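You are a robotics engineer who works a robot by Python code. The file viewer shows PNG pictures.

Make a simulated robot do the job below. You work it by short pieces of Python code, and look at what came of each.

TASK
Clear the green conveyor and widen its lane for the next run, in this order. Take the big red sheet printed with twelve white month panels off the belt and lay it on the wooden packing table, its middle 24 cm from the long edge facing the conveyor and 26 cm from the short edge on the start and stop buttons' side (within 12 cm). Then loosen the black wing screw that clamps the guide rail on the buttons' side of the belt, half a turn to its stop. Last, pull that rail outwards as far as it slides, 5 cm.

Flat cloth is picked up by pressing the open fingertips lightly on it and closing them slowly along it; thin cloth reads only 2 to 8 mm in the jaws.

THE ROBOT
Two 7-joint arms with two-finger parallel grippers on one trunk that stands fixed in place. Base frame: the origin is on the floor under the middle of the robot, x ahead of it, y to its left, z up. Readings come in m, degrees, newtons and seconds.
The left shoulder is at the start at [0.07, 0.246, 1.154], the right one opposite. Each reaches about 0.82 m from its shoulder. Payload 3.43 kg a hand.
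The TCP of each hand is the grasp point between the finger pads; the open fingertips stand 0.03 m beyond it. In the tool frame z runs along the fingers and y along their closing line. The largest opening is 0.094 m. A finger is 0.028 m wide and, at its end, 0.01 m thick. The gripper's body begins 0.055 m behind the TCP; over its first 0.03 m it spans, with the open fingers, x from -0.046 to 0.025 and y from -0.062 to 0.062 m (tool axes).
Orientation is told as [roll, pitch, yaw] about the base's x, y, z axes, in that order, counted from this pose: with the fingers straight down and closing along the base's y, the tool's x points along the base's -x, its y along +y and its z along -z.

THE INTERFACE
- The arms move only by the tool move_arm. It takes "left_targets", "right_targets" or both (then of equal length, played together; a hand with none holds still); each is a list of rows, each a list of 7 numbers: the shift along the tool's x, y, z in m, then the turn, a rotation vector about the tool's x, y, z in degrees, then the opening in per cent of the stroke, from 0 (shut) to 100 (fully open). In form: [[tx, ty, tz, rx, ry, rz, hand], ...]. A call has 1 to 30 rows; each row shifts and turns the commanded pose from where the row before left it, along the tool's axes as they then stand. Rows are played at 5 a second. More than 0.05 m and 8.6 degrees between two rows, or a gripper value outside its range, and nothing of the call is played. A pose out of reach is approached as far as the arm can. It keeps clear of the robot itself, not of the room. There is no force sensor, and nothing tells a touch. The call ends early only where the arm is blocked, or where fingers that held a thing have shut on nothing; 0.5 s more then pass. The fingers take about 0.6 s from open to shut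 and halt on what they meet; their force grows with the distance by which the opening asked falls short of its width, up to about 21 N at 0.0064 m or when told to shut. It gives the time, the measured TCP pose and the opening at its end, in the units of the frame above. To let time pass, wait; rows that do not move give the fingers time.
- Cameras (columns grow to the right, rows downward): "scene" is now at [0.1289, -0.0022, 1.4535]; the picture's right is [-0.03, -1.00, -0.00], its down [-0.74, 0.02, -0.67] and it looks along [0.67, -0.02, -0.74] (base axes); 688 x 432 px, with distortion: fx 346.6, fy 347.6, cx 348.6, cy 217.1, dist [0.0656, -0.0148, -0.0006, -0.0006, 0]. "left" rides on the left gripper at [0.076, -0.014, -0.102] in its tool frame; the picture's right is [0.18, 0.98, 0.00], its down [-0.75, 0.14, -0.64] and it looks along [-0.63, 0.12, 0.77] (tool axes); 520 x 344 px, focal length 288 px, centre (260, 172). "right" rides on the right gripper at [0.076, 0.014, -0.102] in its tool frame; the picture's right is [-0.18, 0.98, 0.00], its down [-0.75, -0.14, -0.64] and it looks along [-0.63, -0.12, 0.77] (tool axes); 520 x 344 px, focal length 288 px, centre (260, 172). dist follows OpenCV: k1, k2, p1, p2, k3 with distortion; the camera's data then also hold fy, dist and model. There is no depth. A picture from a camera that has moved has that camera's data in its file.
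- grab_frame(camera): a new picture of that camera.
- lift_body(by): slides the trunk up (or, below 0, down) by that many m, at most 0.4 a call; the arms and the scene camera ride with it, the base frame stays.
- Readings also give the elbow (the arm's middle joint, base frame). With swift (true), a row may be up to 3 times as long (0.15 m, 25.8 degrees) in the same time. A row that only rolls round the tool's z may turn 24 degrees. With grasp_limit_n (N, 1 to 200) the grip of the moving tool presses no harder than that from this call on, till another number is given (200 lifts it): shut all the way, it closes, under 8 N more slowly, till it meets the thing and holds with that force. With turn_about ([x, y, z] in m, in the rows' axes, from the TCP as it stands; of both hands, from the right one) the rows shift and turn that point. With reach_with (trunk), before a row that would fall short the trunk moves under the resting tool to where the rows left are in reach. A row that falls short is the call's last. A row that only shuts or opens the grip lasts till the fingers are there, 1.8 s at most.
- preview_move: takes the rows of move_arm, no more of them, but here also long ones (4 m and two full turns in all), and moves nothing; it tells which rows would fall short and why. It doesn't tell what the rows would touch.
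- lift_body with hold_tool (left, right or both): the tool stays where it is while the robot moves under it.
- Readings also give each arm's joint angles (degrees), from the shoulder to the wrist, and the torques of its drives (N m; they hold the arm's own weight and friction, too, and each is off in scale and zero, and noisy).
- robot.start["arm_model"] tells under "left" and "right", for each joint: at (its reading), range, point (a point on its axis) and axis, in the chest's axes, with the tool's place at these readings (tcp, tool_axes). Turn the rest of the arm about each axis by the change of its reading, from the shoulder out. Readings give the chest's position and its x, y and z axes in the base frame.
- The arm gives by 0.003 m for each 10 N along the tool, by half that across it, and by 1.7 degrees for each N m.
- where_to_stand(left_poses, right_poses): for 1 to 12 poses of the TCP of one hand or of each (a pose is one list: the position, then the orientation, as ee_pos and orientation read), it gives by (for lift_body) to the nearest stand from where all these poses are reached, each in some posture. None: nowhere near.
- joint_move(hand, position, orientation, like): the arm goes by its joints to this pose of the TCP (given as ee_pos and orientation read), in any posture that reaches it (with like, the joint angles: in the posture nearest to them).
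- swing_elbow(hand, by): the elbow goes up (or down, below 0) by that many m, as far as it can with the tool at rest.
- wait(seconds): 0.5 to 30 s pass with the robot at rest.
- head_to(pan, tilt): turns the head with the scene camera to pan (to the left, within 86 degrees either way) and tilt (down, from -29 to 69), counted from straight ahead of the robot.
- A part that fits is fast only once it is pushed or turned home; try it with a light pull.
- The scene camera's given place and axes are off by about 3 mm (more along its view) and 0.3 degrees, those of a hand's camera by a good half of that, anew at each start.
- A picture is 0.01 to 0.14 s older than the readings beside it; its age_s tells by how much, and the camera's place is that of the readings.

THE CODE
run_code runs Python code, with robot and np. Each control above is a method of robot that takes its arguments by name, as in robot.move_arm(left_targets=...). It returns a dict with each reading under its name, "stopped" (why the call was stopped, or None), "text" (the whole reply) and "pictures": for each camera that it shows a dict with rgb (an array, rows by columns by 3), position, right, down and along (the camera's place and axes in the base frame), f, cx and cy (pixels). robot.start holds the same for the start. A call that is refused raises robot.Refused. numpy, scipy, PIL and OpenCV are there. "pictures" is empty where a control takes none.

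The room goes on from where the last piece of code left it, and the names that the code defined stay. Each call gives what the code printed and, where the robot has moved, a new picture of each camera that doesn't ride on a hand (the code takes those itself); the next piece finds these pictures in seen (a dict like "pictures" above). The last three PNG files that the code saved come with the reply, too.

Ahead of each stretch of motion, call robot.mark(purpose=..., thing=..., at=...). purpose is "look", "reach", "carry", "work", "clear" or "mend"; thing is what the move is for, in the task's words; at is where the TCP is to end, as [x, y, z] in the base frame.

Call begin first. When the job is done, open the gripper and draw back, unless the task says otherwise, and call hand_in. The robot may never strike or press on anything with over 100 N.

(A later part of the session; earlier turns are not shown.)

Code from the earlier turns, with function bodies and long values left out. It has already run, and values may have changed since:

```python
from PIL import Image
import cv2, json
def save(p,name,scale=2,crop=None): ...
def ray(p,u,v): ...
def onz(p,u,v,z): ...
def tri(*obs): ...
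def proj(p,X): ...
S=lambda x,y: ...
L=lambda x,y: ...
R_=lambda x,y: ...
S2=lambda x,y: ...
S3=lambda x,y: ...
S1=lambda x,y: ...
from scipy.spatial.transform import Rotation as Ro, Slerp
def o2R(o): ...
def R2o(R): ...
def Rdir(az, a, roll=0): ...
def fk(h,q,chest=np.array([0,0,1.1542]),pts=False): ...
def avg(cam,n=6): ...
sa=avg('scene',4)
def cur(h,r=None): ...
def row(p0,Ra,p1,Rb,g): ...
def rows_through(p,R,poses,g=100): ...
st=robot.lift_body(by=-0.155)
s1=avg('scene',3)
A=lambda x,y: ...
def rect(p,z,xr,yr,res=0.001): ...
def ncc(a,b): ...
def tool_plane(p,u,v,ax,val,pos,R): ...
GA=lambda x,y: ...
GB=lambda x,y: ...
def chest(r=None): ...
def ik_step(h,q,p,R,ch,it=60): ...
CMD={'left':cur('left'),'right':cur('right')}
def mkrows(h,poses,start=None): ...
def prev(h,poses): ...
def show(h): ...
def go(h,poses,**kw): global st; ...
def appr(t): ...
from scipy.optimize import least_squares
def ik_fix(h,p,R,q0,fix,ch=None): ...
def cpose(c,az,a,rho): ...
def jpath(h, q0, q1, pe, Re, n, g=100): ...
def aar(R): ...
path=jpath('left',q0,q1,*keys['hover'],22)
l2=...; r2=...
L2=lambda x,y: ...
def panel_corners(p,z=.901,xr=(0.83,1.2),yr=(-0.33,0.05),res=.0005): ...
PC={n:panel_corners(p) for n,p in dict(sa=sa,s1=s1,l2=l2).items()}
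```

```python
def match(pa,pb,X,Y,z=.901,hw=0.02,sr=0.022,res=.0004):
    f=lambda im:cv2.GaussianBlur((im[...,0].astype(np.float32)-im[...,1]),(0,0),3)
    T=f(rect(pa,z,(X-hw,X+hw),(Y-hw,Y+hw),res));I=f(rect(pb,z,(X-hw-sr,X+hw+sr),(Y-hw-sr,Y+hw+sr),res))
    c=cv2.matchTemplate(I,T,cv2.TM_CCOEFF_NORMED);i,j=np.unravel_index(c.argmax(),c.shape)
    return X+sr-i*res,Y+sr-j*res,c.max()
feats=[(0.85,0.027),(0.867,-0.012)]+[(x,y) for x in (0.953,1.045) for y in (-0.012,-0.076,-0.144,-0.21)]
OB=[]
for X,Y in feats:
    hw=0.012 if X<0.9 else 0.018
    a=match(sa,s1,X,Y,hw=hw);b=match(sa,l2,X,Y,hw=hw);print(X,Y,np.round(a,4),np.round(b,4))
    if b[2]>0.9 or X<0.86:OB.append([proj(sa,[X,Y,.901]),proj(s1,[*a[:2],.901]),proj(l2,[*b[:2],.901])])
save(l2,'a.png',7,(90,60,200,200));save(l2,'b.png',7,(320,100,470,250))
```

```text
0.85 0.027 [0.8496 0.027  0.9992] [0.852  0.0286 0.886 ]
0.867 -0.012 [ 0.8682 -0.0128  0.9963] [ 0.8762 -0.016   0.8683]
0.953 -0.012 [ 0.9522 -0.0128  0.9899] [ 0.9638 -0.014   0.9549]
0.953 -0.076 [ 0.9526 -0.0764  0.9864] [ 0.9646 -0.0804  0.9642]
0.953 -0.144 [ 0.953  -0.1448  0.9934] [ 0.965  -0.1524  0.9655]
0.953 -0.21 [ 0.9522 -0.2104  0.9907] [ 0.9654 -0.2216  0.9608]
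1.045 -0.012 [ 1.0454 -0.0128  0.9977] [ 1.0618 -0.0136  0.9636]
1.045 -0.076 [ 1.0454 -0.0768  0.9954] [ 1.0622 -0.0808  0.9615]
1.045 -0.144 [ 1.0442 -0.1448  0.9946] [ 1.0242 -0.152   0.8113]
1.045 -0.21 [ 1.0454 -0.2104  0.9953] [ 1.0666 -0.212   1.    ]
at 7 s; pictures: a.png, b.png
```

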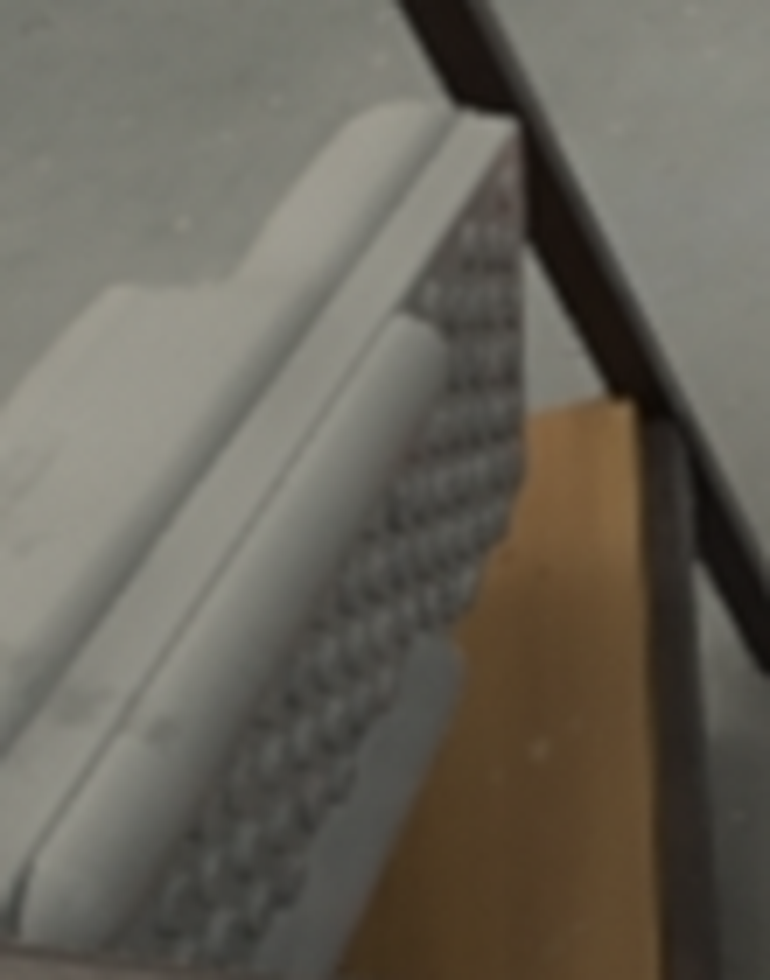

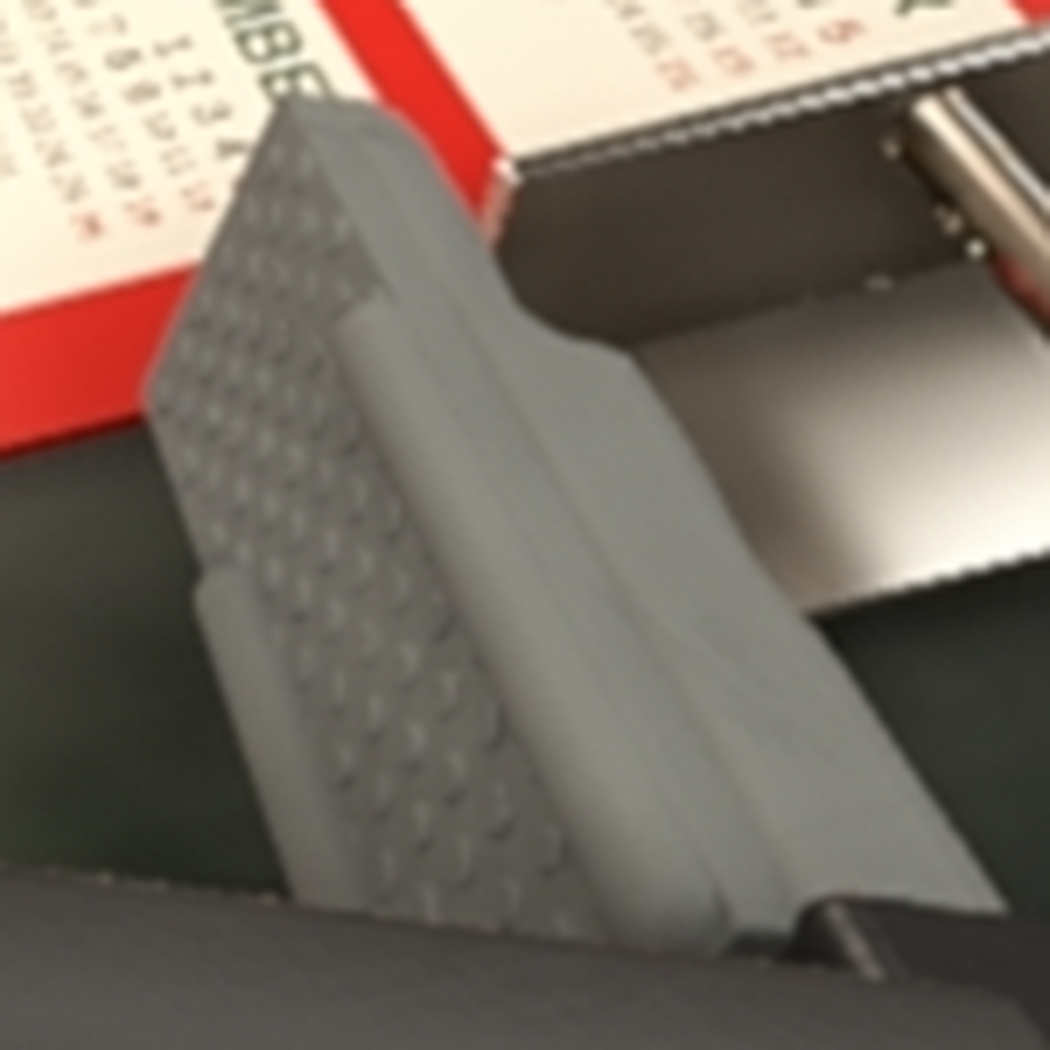

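```python
def adj(p,d):
    M=np.column_stack([p['right'],p['down'],p['along']]);M2=M@Ro.from_rotvec(d[3:],degrees=True).as_matrix()
    q=dict(p);q['position']=p['position']+M@d[:3];q['right'],q['down'],q['along']=M2.T;return q
OBs=[o for o in OB[1:-1]]+[[np.array(S2(86,577)[1:]),np.array(A(92,525)[1:]),np.array([230+311/9-.5,110+621/9-.5])],
     [np.array(S2(205,544)[1:]),np.array(A(213,497)[1:]),np.array([230+708/9-.5,110+341/9-.5])],[np.array(S2(90,102)[1:]),np.array(A(104,136)[1:]),np.array(L2(551,3)[1:])]]
pH,RH=cur('left')
tipsL=[((.014,-1),(90+521/7-.5,60+119/7-.5)),((-.014,-1),(90+525/7-.5,60+485/7-.5)),((.014,1),(320+284/7-.5,100+92/7-.5)),((-.014,1),(320+142/7-.5,100+398/7-.5))]
pL1,RL1=np.array([0.4157,0.0865,1.0325]),o2R([-0.1,0,0]);pR1,RR1=np.array([0.5128,-0.2861,0.9907]),o2R([0,-0.1,0])
def resid(x):
    ds,dl,z,yt=x[:6],x[6:12],x[12],x[13];P=x[14:].reshape(-1,2);r=[]
    cams=[adj(sa,ds),adj(s1,ds),adj(l2,dl)]
    for o,p in zip(OBs,P):
        for c,uv,sg in zip(cams,o,(.25,.25,.4)):r+=list((proj(c,[*p,z])-uv)/sg)
    for (tx,sy),uv in tipsL:r+=list((proj(cams[2],pH+RH@[tx,sy*yt,.03])-uv)/1.2)
    r+=list((proj(cams[1],pL1+RL1@[.014,-yt,.03])-GA(963,1085)[1:])/.8)+list((proj(cams[1],pL1+RL1@[.014,yt,.03])-GA(377,1093)[1:])/.8)
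    r+=list((proj(cams[1],pR1+RR1@[.014,-yt,.03])-GB(527,960)[1:])/.8)+list((proj(cams[1],pR1+RR1@[-.014,-yt,.03])-GB(480,888)[1:])/.8)
    return np.r_[r,ds[:3]/[.003,.003,.005],ds[3:]/.3,dl[:3]/[.002,.002,.003],dl[3:]/.2,(yt-.048)/.002]
x0=np.r_[np.zeros(12),.901,.048,np.ravel([onz(sa,*o[0],.901)[:2] for o in OBs])]
sol=least_squares(resid,x0,x_scale=np.r_[[.001]*3,[.1]*3,[.001]*3,[.1]*3,[.001]*(len(x0)-12)]);x=sol.x;sd=np.sqrt(np.diag(np.linalg.inv(sol.jac.T@sol.jac)))
np.set_printoptions(suppress=True,precision=4,linewidth=160)
print('ds',x[:6],'dl',x[6:12],'z',x[12],sd[12],'yt',x[13],sd[13]);print(x[14:].reshape(-1,2),sd[-6:]);print(sol.fun.round(1))
DS,DL=x[:6],x[6:12]
```

```text
ds [ 0.0003 -0.0012 -0.0039  0.0307  0.1213 -0.2777] dl [ 0.0022  0.0027  0.0042 -0.0546  0.0698 -0.1538] z 0.9045875823244643 0.0012352634891880927 yt 0.048444519202295096 0.0005117500870075613
[[ 0.9521 -0.0134]
 [ 0.9531 -0.0769]
 [ 0.9539 -0.1455]
 [ 0.9545 -0.2116]
 [ 1.045  -0.0129]
 [ 1.0458 -0.077 ]
 [ 0.8493  0.026 ]
 [ 0.8671 -0.0128]
 [ 1.1462  0.0258]] [0.0012 0.0004 0.0013 0.0004 0.0021 0.0008]
[ 0.3  0.2  0.2 -0.3 -0.3  0.2 -0.6 -0.2 -0.2 -0.2  0.4 -0.  -0.  -0.3 -0.2  0.2  0.1 -0.  -0.2 -0.3 -0.1 -0.3  0.2  0.1 -0.  -0.4 -0.1  0.1  0.1  0.2 -0.2
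 -0.5 -0.3  0.2  0.3  0.1 -0.8  0.5 -0.1  1.3  0.2 -0.7 -0.3 -0.6  0.1  0.5  0.1 -0.   1.7  0.4  0.  -0.1 -1.2  0.1 -0.1  1.   0.5 -0.1 -0.6  0.1 -0.3 -0.1
  0.6 -0.5 -0.3 -0.5  1.2  0.6  0.2 -0.3  0.1 -0.4 -0.8  0.1  0.4 -0.9  1.1  1.3  1.4 -0.3  0.3 -0.8  0.2]
at 7 s; pictures: none, as the robot has not moved
```

```python
CMD['left']=cur('left')
ct=np.array([-0.014,0.0485,0.03])
def wd(h,p,R): return np.linalg.norm(p-0.19*R[:,2]-chest()-[0.0698,0.2464 if h=='left' else -0.2462,0])
def line(a,b,n,ease=False):
    sl=Slerp([0,1],Ro.from_matrix([a[1],b[1]]));out=[]
    for t in np.linspace(0,1,n+1)[1:]:
        if ease:t=np.sin(t*np.pi/2)
        out.append((a[0]+(np.array(b[0])-a[0])*t,sl(t).as_matrix(),a[2]+(b[2]-a[2])*t))
    return out
for az in (-4,-6,-8,-10):print(az,wd('left',*cpose([0.857,-0.031,0.9045],az,20,-3)).round(4))
tg=cpose([0.857,-0.031,0.910],-7,20,-3)
robot.mark(purpose='reach',thing='big red sheet with twelve white month panels',at=[float(v) for v in tg[0]])
path=line((*CMD['left'],100),(*tg,100),7,True)
def tip(h='left',c=None):
    p,R=cur(h);return p+R@(ct if c is None else c)
if prev('left',path):
    go('left',path);print(tip())
    l3=adj(avg('left',3),DL);save(l3,'l.png',2.5);print(proj(l3,[0.8493,0.026,0.9046])*2.5+1.25)
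```

```text
-4 0.6251
-6 0.625
-8 0.6252
-10 0.6257
7 rows max 0.0132 5.37
every row is in reach
t 9.2 stopped None chest [0.001, -0.0009, 0.9985]
  ee_pos [0.8384, 0.0215, 0.9314]
  orientation [8.1, 70.0, -178.4]
  grip_width 0.0939
  joint angles [97.4, -11.8, 45.1, 19.0, 78.9, 25.3, 52.0]
  joint torques [25.37, 1.31, 1.41, -4.13, -0.33, -0.49, 0.04]
  elbow [0.35, 0.1632, 1.0138]
  cmd [0.8389 0.0208 0.931 ] [   8.2   69.8 -178.3]
[ 0.8566 -0.0303  0.9104]
[588.8255 413.5639]
at 9 s; pictures: scene, l.png
```

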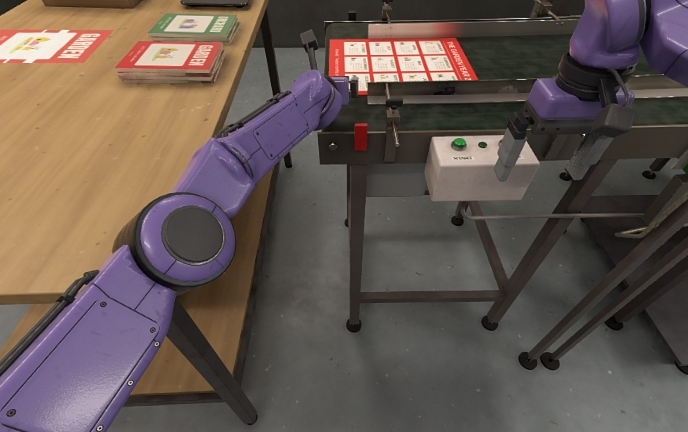

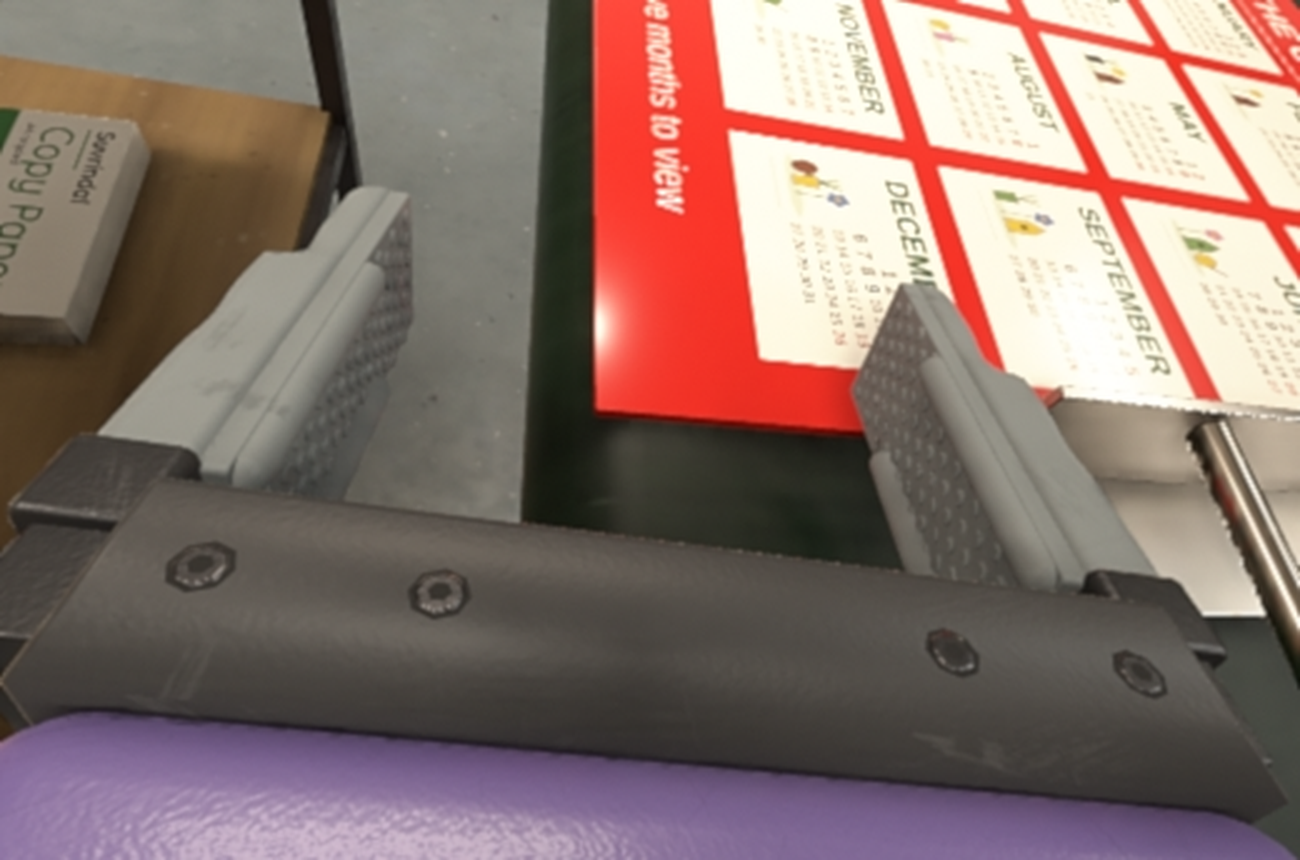

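```python
l2a=adj(l2,DL)
P=lambda p,x,y,s=2.5:(p,x/s-.5,y/s-.5)
print(tri((l2a,230+311/9-.5,110+621/9-.5),P(l3,596,409)),tri((l2a,230+708/9-.5,110+341/9-.5),P(l3,758,359)))
for X,Y in [(0.952,-0.0134),(0.953,-0.077),(0.954,-0.145)]:print(X,Y,np.round(match(l2a,l3,X,Y,.9046,hw=.012,sr=.01),4))
print(onz(*P(l3,596,409),.9046),onz(*P(l3,860,431),.9046))
robot.mark(purpose='work',thing='big red sheet: slide it out over the end of the belt',at=[0.839,0.069,0.924])
go('left',line((*CMD['left'],100),(*cpose([0.857,-0.031,0.904],-7,20,-3),100),2));print(tip())
```

```text
(array([0.846 , 0.0258, 0.9106]), [0.0009, 0.0009]) (array([ 0.8642, -0.0119,  0.9091]), [0.0005, 0.0005])
0.952 -0.0134 [ 0.9528 -0.015   0.9991]
0.953 -0.077 [ 0.9538 -0.0786  0.9986]
0.954 -0.145 [ 0.9548 -0.1466  0.9977]
[0.8506 0.0245 0.9046] [ 0.8506 -0.0371  0.9046]
t 10.0 stopped None chest [0.001, -0.0009, 0.9984]
  ee_pos [0.8383, 0.0199, 0.9276]
  orientation [8.2, 70.0, -178.3]
  grip_width 0.0939
  joint angles [96.2, -12.5, 45.3, 17.4, 79.1, 25.0, 51.2]
  joint torques [24.49, 0.39, 1.46, -4.57, -0.33, -0.49, -0.01]
  elbow [0.349, 0.1627, 1.0084]
  cmd [0.8389 0.0208 0.925 ] [   8.2   69.8 -178.3]
[ 0.8565 -0.0319  0.9067]
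at 10 s; pictures: scene
```

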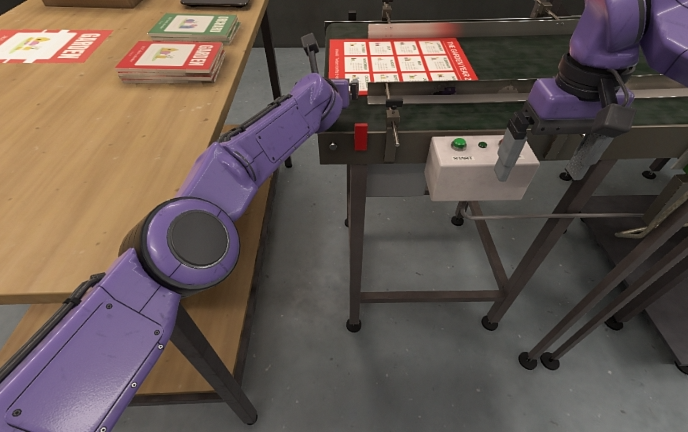

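```python
go('left',line((*CMD['left'],100),(*cpose([0.857,-0.031,0.901],-7,20,-3),100),1));print(tip())
l4=adj(avg('left',2),DL);save(l4,'l.png',2.5)
```

```text
t 10.5 stopped None chest [0.0011, -0.0008, 0.9984]
  ee_pos [0.8393, 0.0206, 0.9241]
  orientation [8.2, 70.0, -178.3]
  grip_width 0.0939
  joint angles [96.2, -12.3, 44.8, 18.0, 78.5, 24.8, 52.6]
  joint torques [24.49, 0.31, 1.02, -4.29, -0.31, -0.46, 0.08]
  elbow [0.3523, 0.1614, 1.0091]
  cmd [0.8389 0.0208 0.922 ] [   8.2   69.8 -178.3]
[ 0.8575 -0.0312  0.9032]
at 11 s; pictures: scene, l.png
```

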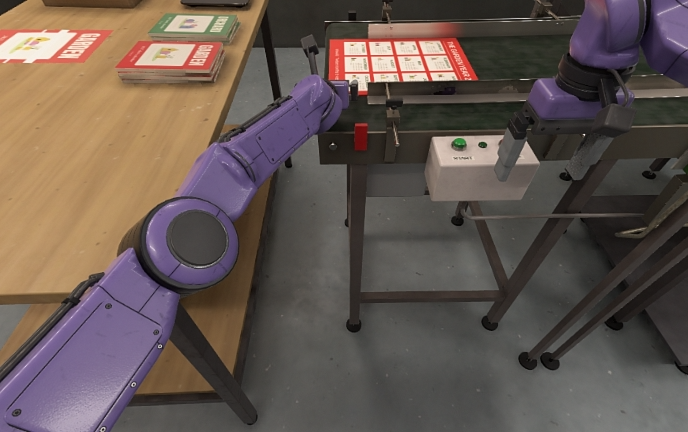

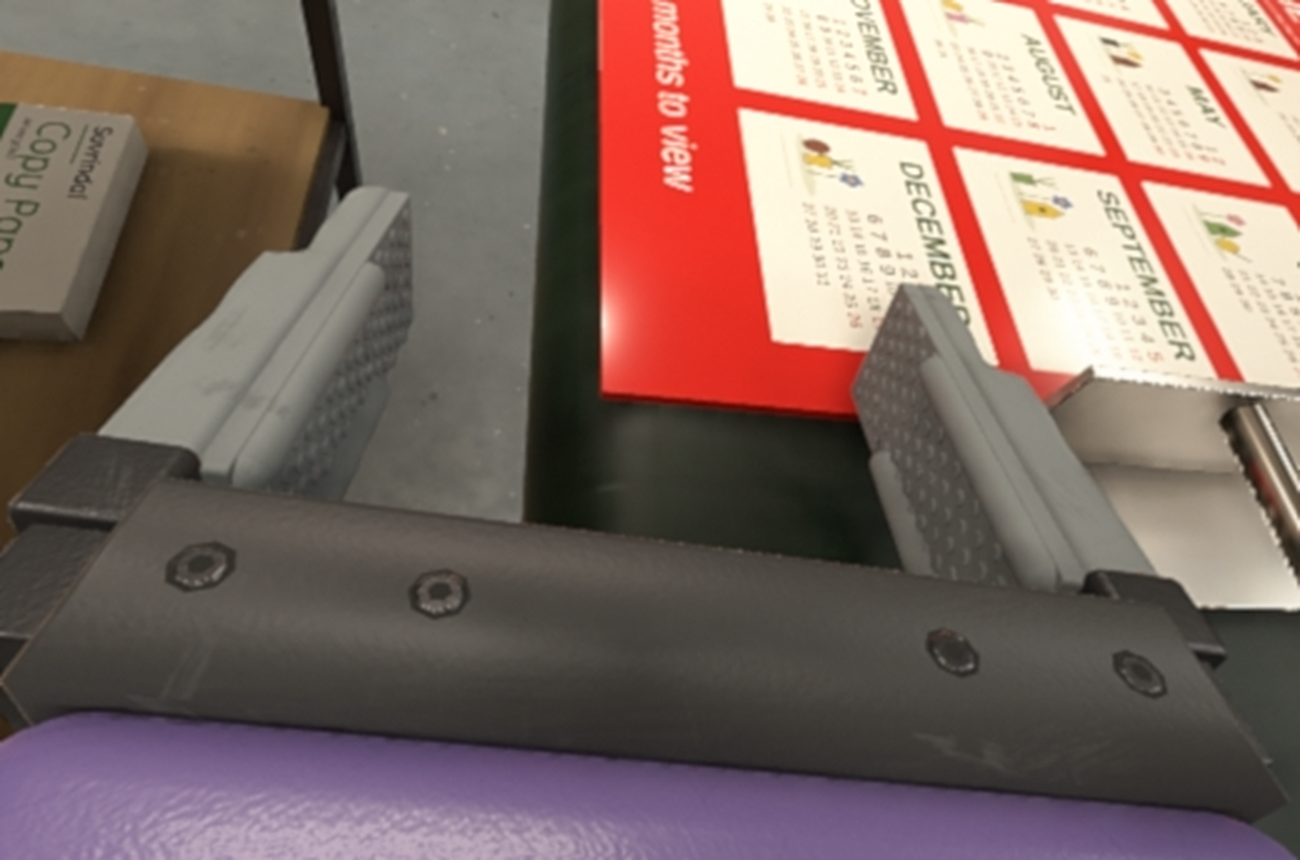

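```python
go('left',line((*CMD['left'],100),(*cpose([0.858,-0.029,0.8985],-7,20,-3),100),1));print(tip())
l5=adj(avg('left',2),DL);save(l5,'l.png',2.5)
```

```text
t 11.2 stopped None chest [-0.0011, -0.0001, 0.9982]
  ee_pos [0.8395, 0.0209, 0.9236]
  orientation [8.9, 70.2, -177.8]
  grip_width 0.0939
  joint angles [95.3, -12.6, 45.6, 16.4, 79.3, 24.2, 50.9]
  joint torques [20.74, 1.87, 1.08, -3.72, -0.29, 0.08, -0.34]
  elbow [0.349, 0.1628, 1.0019]
  cmd [0.8399 0.0228 0.9195] [   8.2   69.8 -178.3]
[ 0.8576 -0.031   0.9029]
at 11 s; pictures: scene, l.png
```

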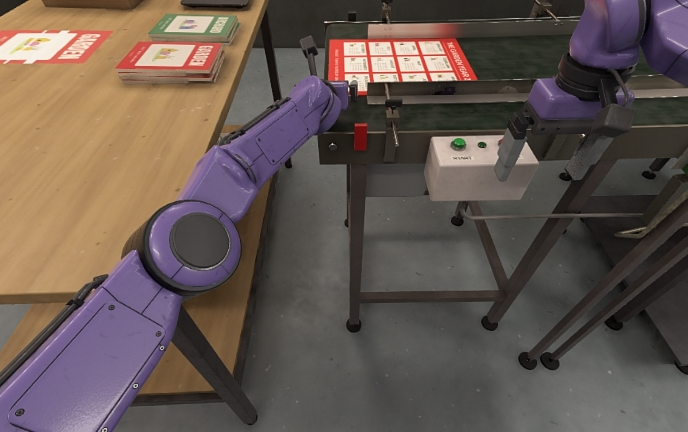

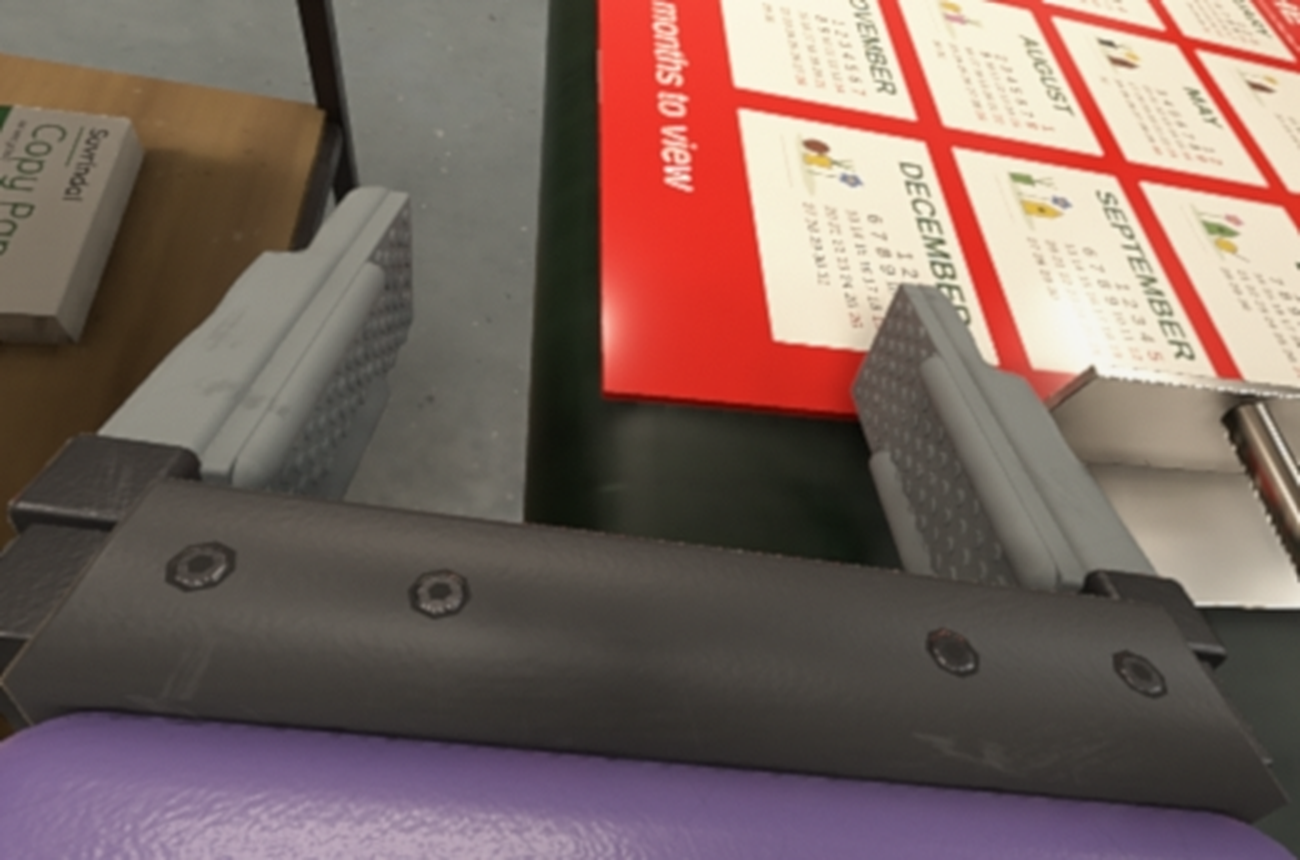

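```python
go('left',line((*CMD['left'],100),(*cpose([0.858,-0.012,0.898],-7,20,-3),100),4));print(tip())
l6=adj(avg('left',2),DL);save(l6,'l.png',2.5)
```

```text
t 12.4 stopped None chest [-0.0008, -0.0003, 0.9982]
  ee_pos [0.839, 0.0369, 0.9238]
  orientation [10.0, 70.3, -176.9]
  grip_width 0.0939
  joint angles [100.2, -8.0, 41.2, 27.2, 72.5, 22.3, 64.6]
  joint torques [20.52, 3.49, 0.54, -3.63, -0.38, 0.42, -0.39]
  elbow [0.3543, 0.1861, 1.0264]
  cmd [0.8399 0.0398 0.919 ] [   8.2   69.8 -178.3]
[ 0.857  -0.0152  0.9035]
at 12 s; pictures: scene, l.png
```

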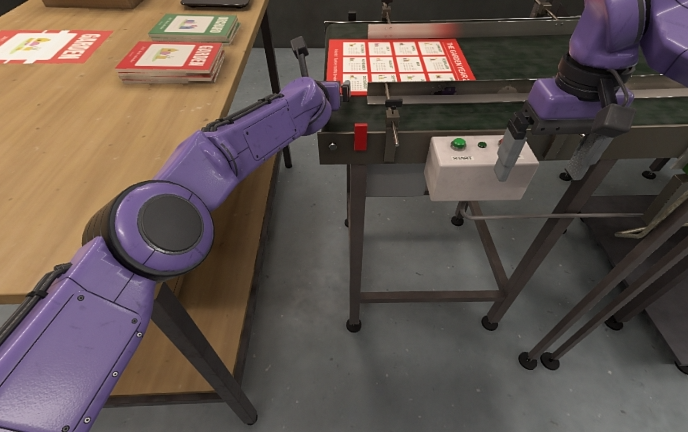

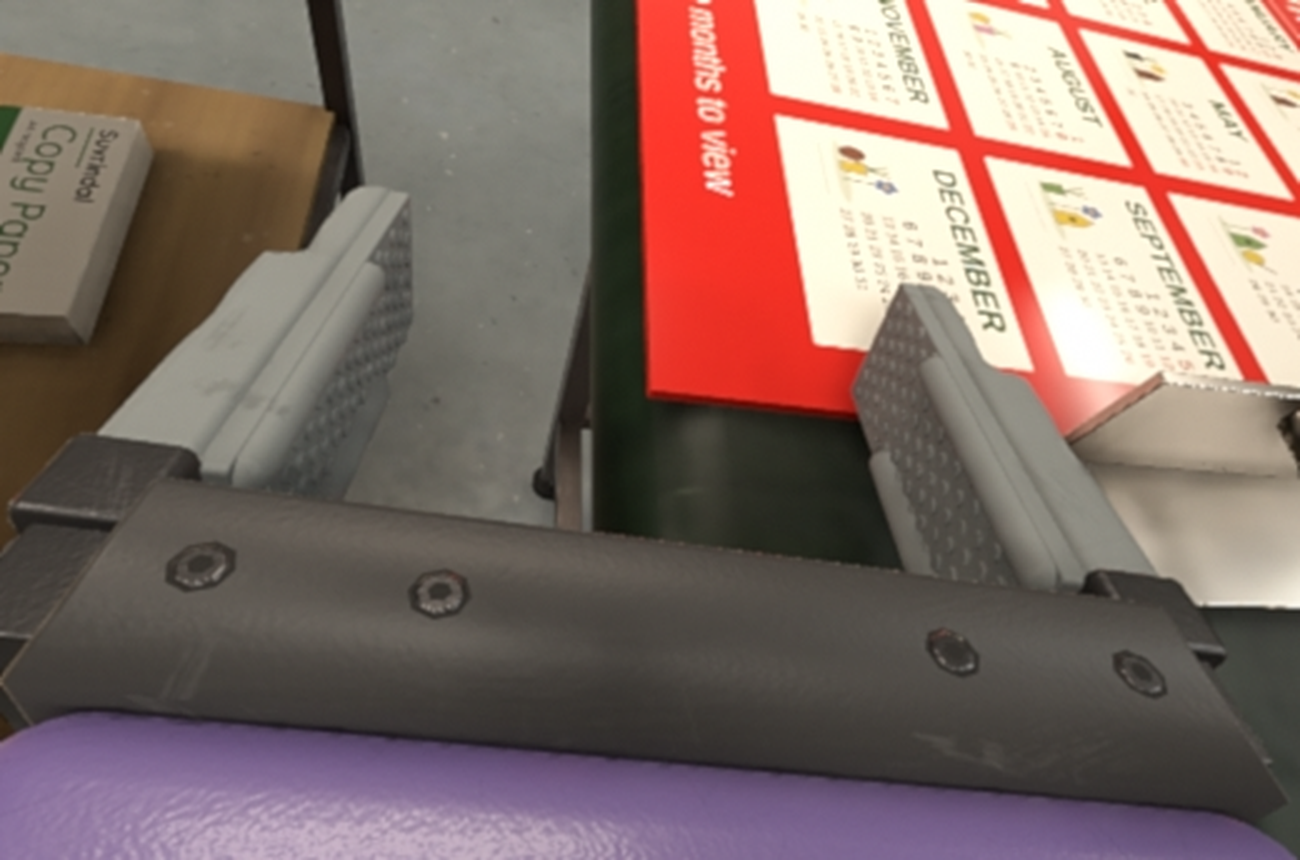

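```python
Z=.9035
for n,p,pts in (('l5',l5,[(603,393),(850,413),(597,0)]),('l6',l6,[(648,391),(850,411),(635,0)])):
    print(n,[onz(*P(p,*xy),Z).round(4) for xy in pts])
s3=avg('scene',3);save(s3,'a.png',7,(315,20,495,170))
s1a=adj(s1,DS);s3a=adj(s3,DS)
for X,Y in [(0.952,-0.077),(0.954,-0.211),(1.045,-0.013),(1.045,-0.21),(1.146,0.026),(1.146,-0.323),(0.954,-0.28)]:print(X,Y,(np.array(match(s1a,s3a,X,Y,.9046,hw=.018,sr=.012))-[X,Y,0]).round(4))
def jac(h,q,c=np.zeros(3)):
    p0,Ra=fk(h,q,chest());J=np.zeros((6,7))
    for i in range(7):
        dq=np.array(q,float);dq[i]+=0.01;p1,Rb=fk(h,dq,chest());J[:,i]=np.r_[p1+Rb@c-p0-Ra@c,Ro.from_matrix(Rb@Ra.T).as_rotvec()]/np.radians(0.01)
    return J
print(jac('left',st['left_joint angles'],ct)[:3])
```

```text
l5 [array([0.8496, 0.0231, 0.9035]), array([ 0.8502, -0.0321,  0.9035]), array([0.9881, 0.0237, 0.9035])]
l6 [array([0.8508, 0.0305, 0.9035]), array([ 0.8505, -0.0153,  0.9035]), array([0.9913, 0.0286, 0.9035])]
0.952 -0.077 [-0.0012  0.004   0.9924]
0.954 -0.211 [-0.0028  0.0044  0.9958]
1.045 -0.013 [-0.0004  0.0028  0.9954]
1.045 -0.21 [-0.0032  0.0024  0.9938]
1.146 0.026 [0.0012 0.0012 0.9998]
1.146 -0.323 [-0.0056  0.0008  0.9988]
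0.954 -0.28 [-0.0048  0.0044  0.9951]
[[ 0.0961  0.2566 -0.0592 -0.2195 -0.0209  0.0294  0.0147]
 [ 0.0001  0.7583 -0.2319 -0.2903 -0.0367  0.1588 -0.013 ]
 [ 0.7878  0.0461  0.1444 -0.42   -0.0159 -0.0745  0.0464]]
at 12 s; pictures: a.png
```

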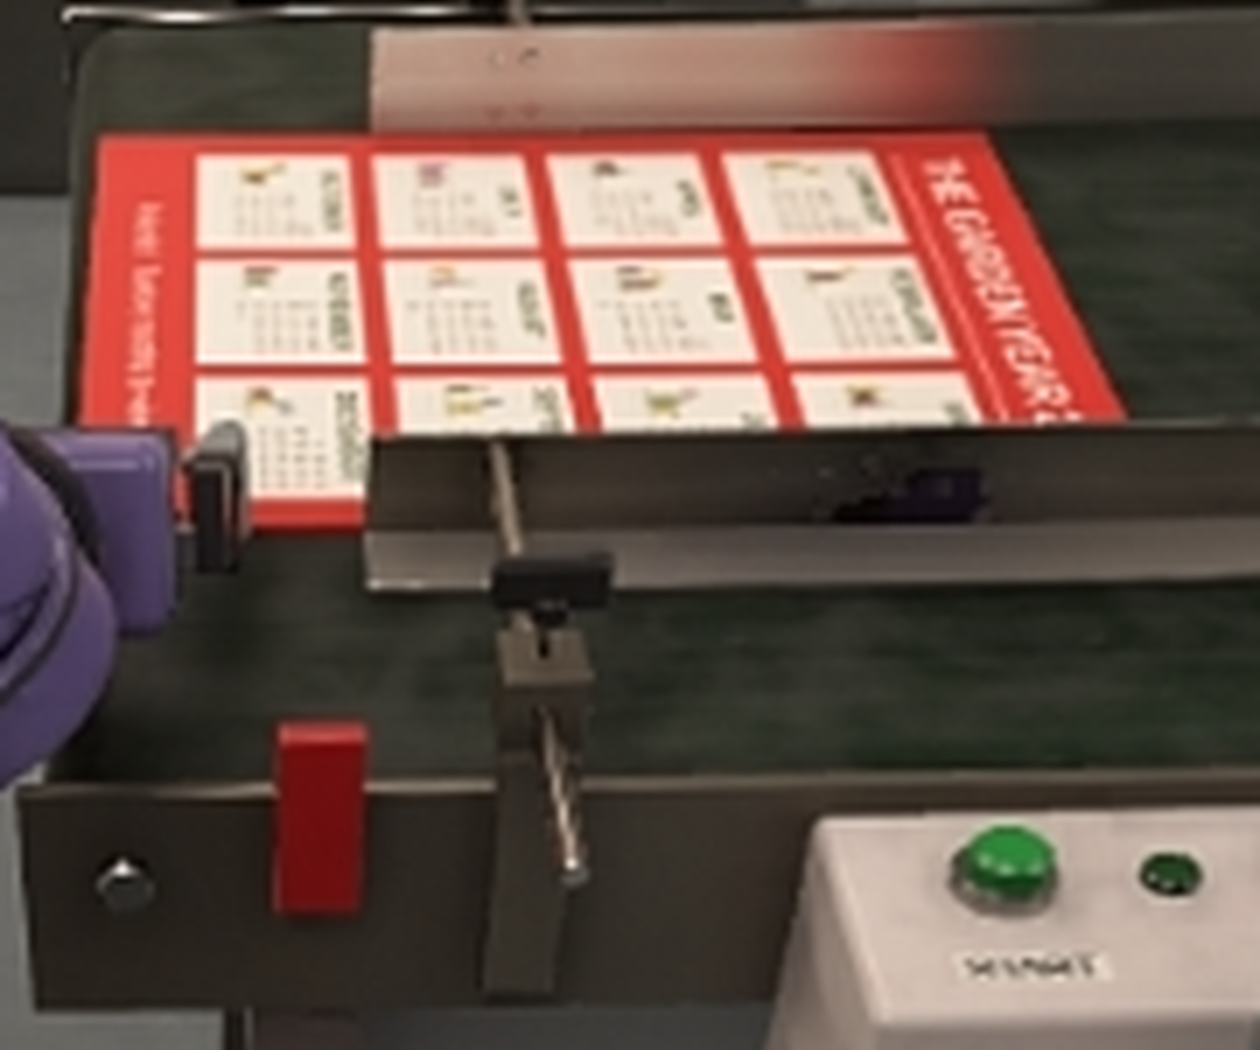

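```python
k0=(*CMD['left'],100);k1=(*cpose([0.857,-0.012,0.8925],-7,23,-3),100);k2=(*cpose([0.857,0.004,0.8925],-7,24,-3),100)
print(wd('left',*k1[:2]),wd('left',*k2[:2]))
go('left',line(k0,k1,2)+line(k1,k2,4));print(tip())
l7=adj(avg('left',2),DL);save(l7,'l.png',2.5)
```

```text
0.625532580283119 0.6226369603182542
t 14.1 stopped None chest [-0.0014, -0.0016, 1.0]
  ee_pos [0.8403, 0.0482, 0.925]
  orientation [10.6, 66.8, -176.9]
  grip_width 0.0939
  joint angles [99.0, -6.0, 47.8, 25.1, 82.4, 24.4, 47.4]
  joint torques [14.3, 6.84, -1.12, -3.32, -0.66, 1.66, -0.9]
  elbow [0.3581, 0.194, 1.024]
  cmd [0.8404 0.0556 0.9152] [   6.7   65.8 -179.7]
[ 0.8565 -0.0042  0.904 ]
at 14 s; pictures: scene, l.png
```

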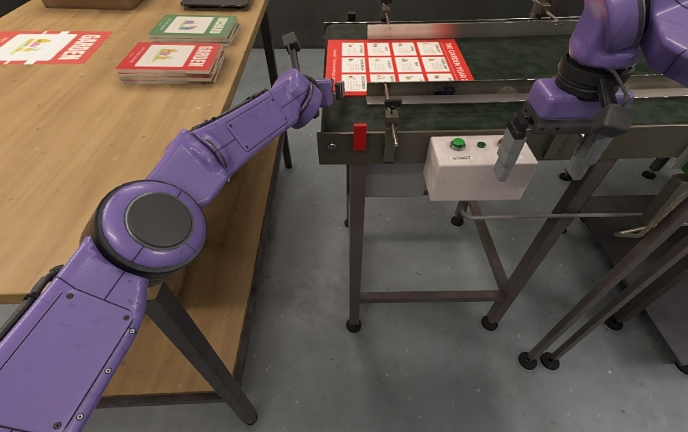

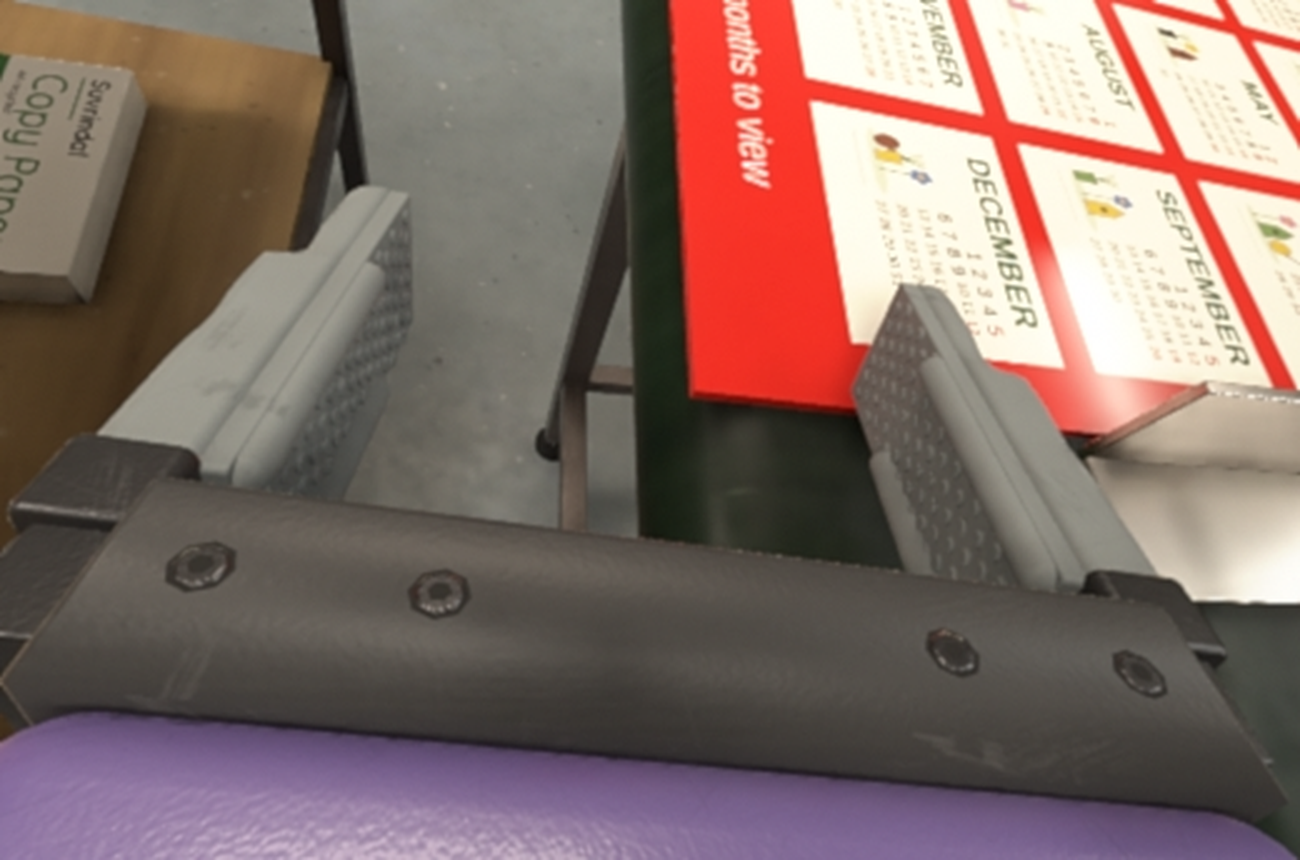

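```python
print([onz(*P(l7,*xy),Z).round(4) for xy in [(690,392),(850,406),(669,0)]])
for n,p,a,b in (('l3',l3,(596,409),(523,405)),('l5',l5,(603,393),(528,390)),('l6',l6,(648,391),(593,388)),('l7',l7,(690,392),(634,388))):
    print(n,onz(*P(p,*a),Z).round(4),onz(*P(p,*b),.877).round(4),p['position'])
s4=avg('scene',3);save(s4,'a.png',7,(315,20,495,170));s4a=adj(s4,DS)
for X,Y in [(0.952,-0.077),(0.954,-0.211),(1.045,-0.013),(1.045,-0.21),(1.146,0.026),(1.146,-0.323),(0.954,-0.28),(0.72,-0.04)]:print(X,Y,(np.array(match(s1a,s3a,X,Y,.9046,hw=.018,sr=.012))-[X,Y,0]).round(4),(np.array(match(s1a,s4a,X,Y,.9046,hw=.018,sr=.012))-[X,Y,0]).round(4))
save(l7,'b.png',9,(390,120,520,260));
Image.fromarray(np.clip(rect(l7,.901,(0.80,0.9),(-0.1,0.06),.00014).astype(float)**0.6*255**0.4,0,255).astype(np.uint8)).save('c.png')
```

```text
[array([0.8505, 0.0337, 0.9035]), array([ 0.8505, -0.0031,  0.9035]), array([0.979 , 0.0314, 0.9035])]
l3 [0.8513 0.0243 0.9035] [0.8668 0.0387 0.877 ] [0.7712 0.0451 1.0351]
l5 [0.8496 0.0231 0.9035] [0.8657 0.0367 0.877 ] [0.7704 0.0449 1.0257]
l6 [0.8508 0.0305 0.9035] [0.8677 0.0375 0.877 ] [0.7706 0.0623 1.025 ]
l7 [0.8505 0.0337 0.9035] [0.8657 0.0391 0.877 ] [0.7781 0.076  1.0282]
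0.952 -0.077 [-0.0012  0.004   0.9924] [-0.0012  0.006   0.994 ]
0.954 -0.211 [-0.0028  0.0044  0.9958] [-0.0024  0.006   0.9949]
1.045 -0.013 [-0.0004  0.0028  0.9954] [-0.0004  0.0044  0.9975]
1.045 -0.21 [-0.0032  0.0024  0.9938] [-0.0028  0.0044  0.9951]
1.146 0.026 [0.0012 0.0012 0.9998] [0.002  0.0028 0.9996]
1.146 -0.323 [-0.0056  0.0008  0.9988] [-0.0052  0.0028  0.9989]
0.954 -0.28 [-0.0048  0.0044  0.9951] [-0.0044  0.0064  0.9945]
0.72 -0.04 [-0.0008  0.      0.998 ] [-0.0004  0.      0.998 ]
at 14 s; pictures: a.png, b.png, c.png
```

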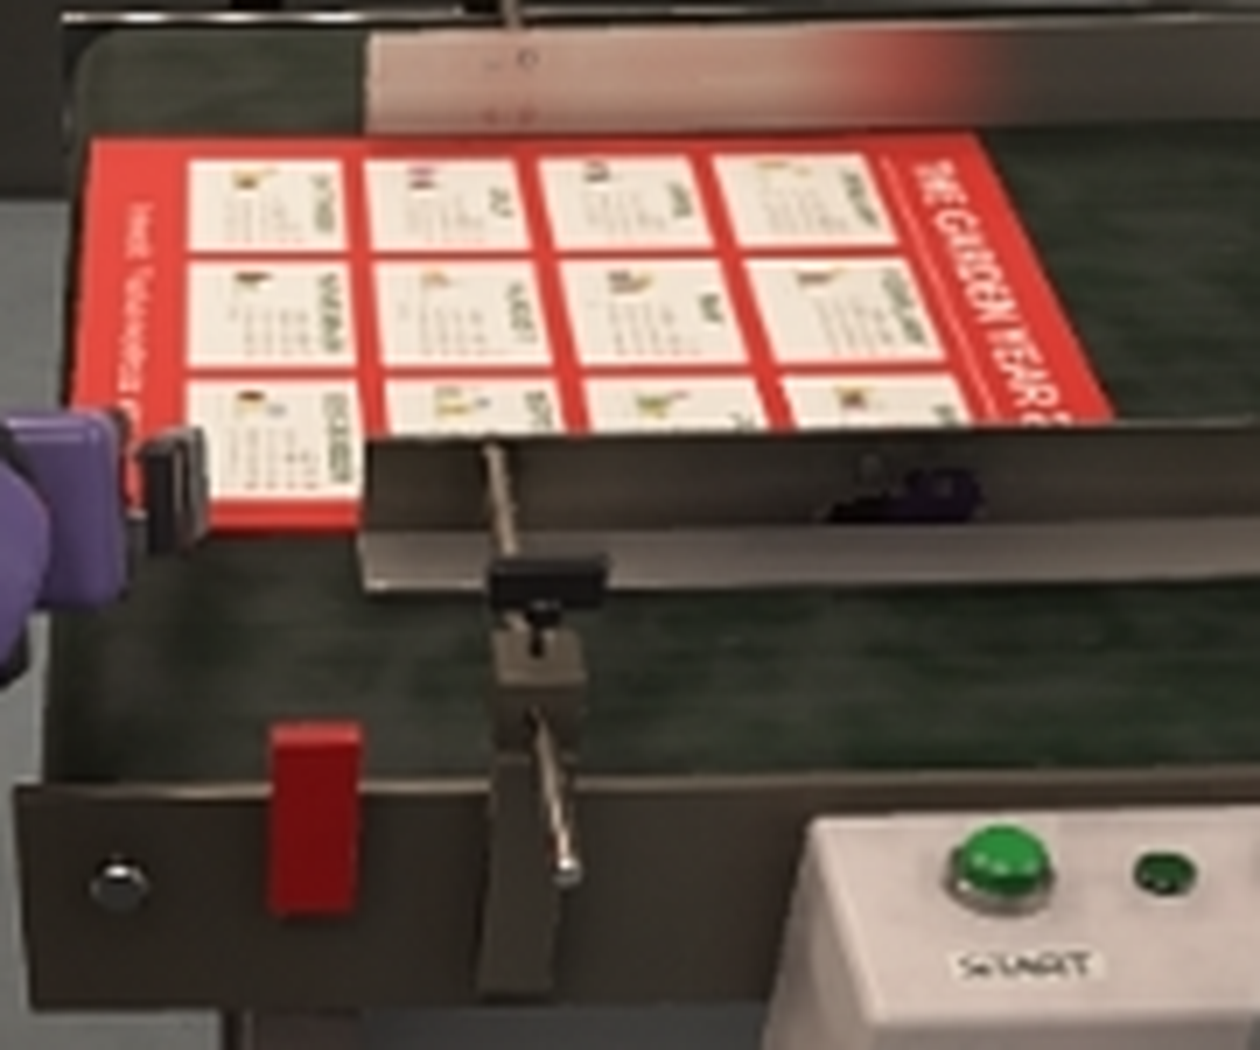

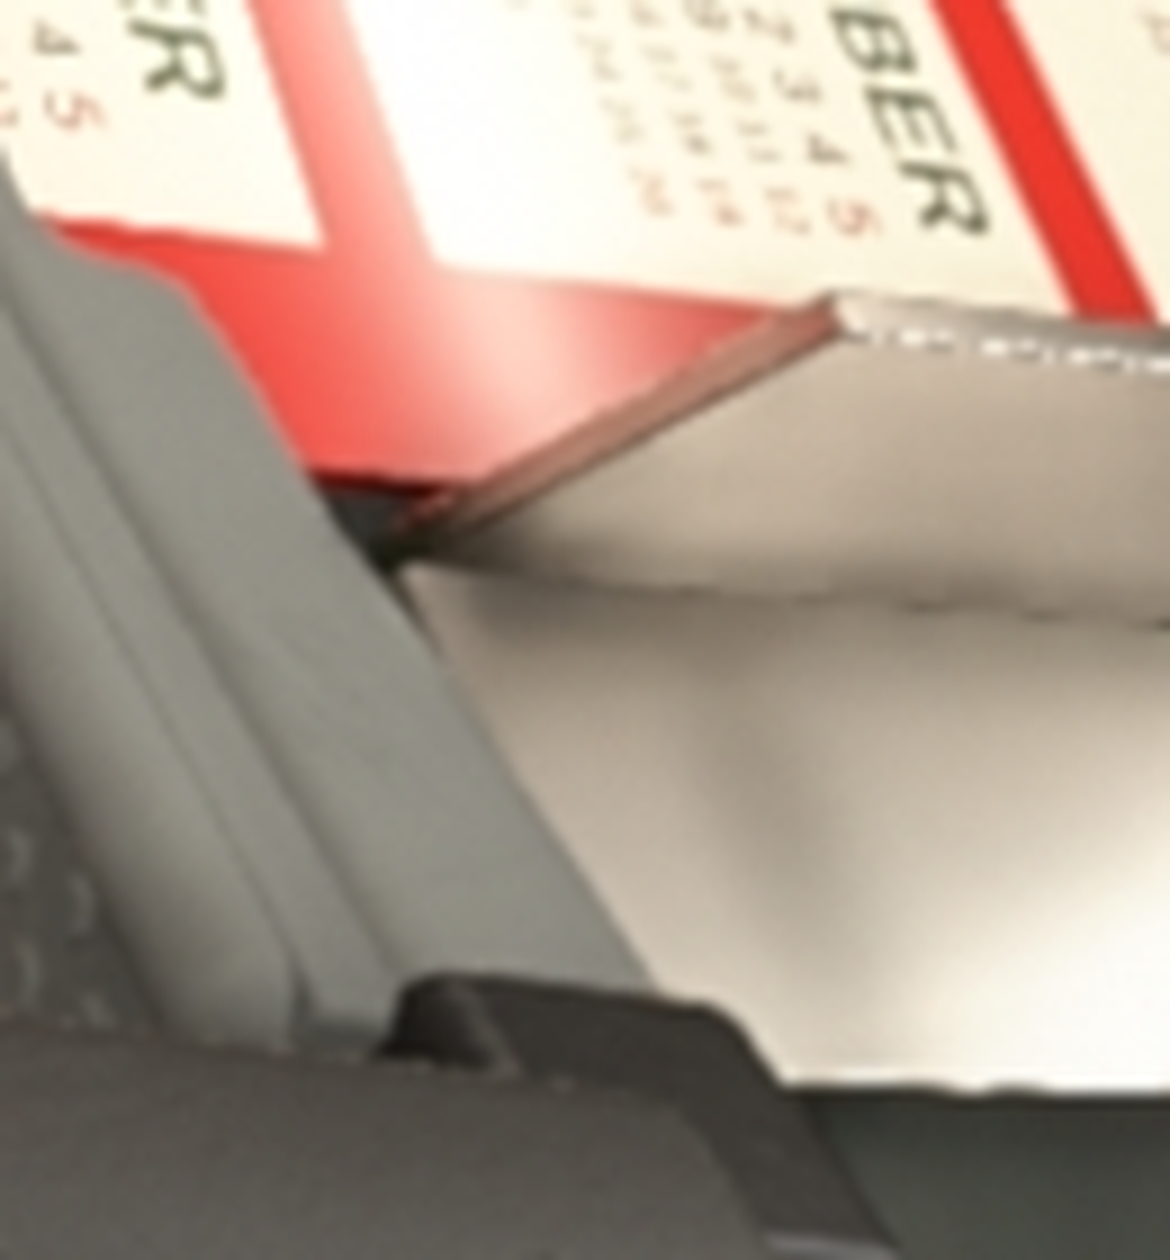

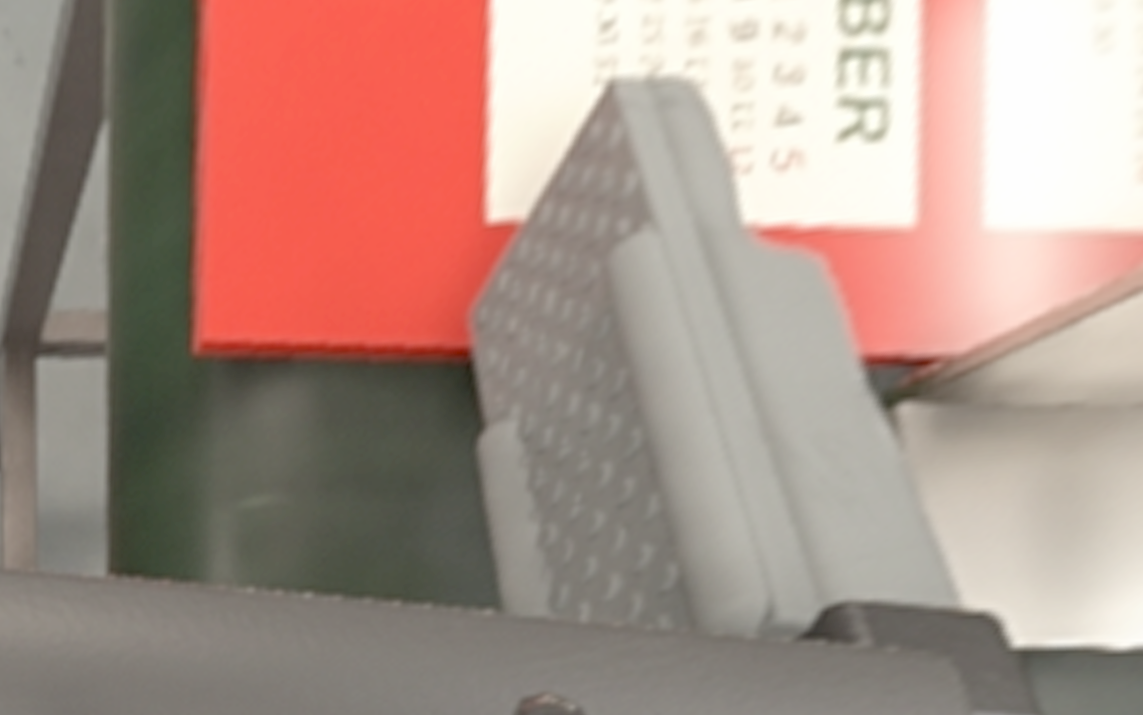

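```python
robot.mark(purpose='mend',thing='big red sheet: set the rubber pad on it after the fingertip slipped',at=[0.84,0.02,0.905])
k0=(*CMD['left'],100);k1=(*cpose([0.857,0.000,0.913],-7,25,-5),100);k2=(*cpose([0.8565,-0.014,0.911],-7,30,-30),100);k3=(*cpose([0.8565,-0.014,0.8985],-7,30,-30),100)
for az in (-4,-7,-10,-13):print(az,wd('left',*cpose([0.8565,-0.014,0.9035],az,30,-30)).round(4))
print(k3[0], 'lower finger',[ (k3[0]+k3[1]@v).round(3) for v in ([-.014,-.0485,.03],[-.014,-.0485,-.05],[-.025,-.047,-.055],[-.025,0,-.055],[-.046,0,-.055],[-.046,-.02,-.055])])
path=line(k0,k1,2)+line(k1,k2,4)+line(k2,k3,3,True)
prev('left',path)
```

```text
-4 0.6269
-7 0.6272
-10 0.6283
-13 0.6301
[0.8307 0.0385 0.903 ] lower finger [array([0.843, 0.072, 0.856]), array([0.774, 0.081, 0.896]), array([0.764, 0.075, 0.891]), array([0.771, 0.033, 0.912]), array([0.761, 0.024, 0.896]), array([0.758, 0.042, 0.887])]
9 rows max 0.0098 6.37
every row is in reach
at 14 s; pictures: scene
```

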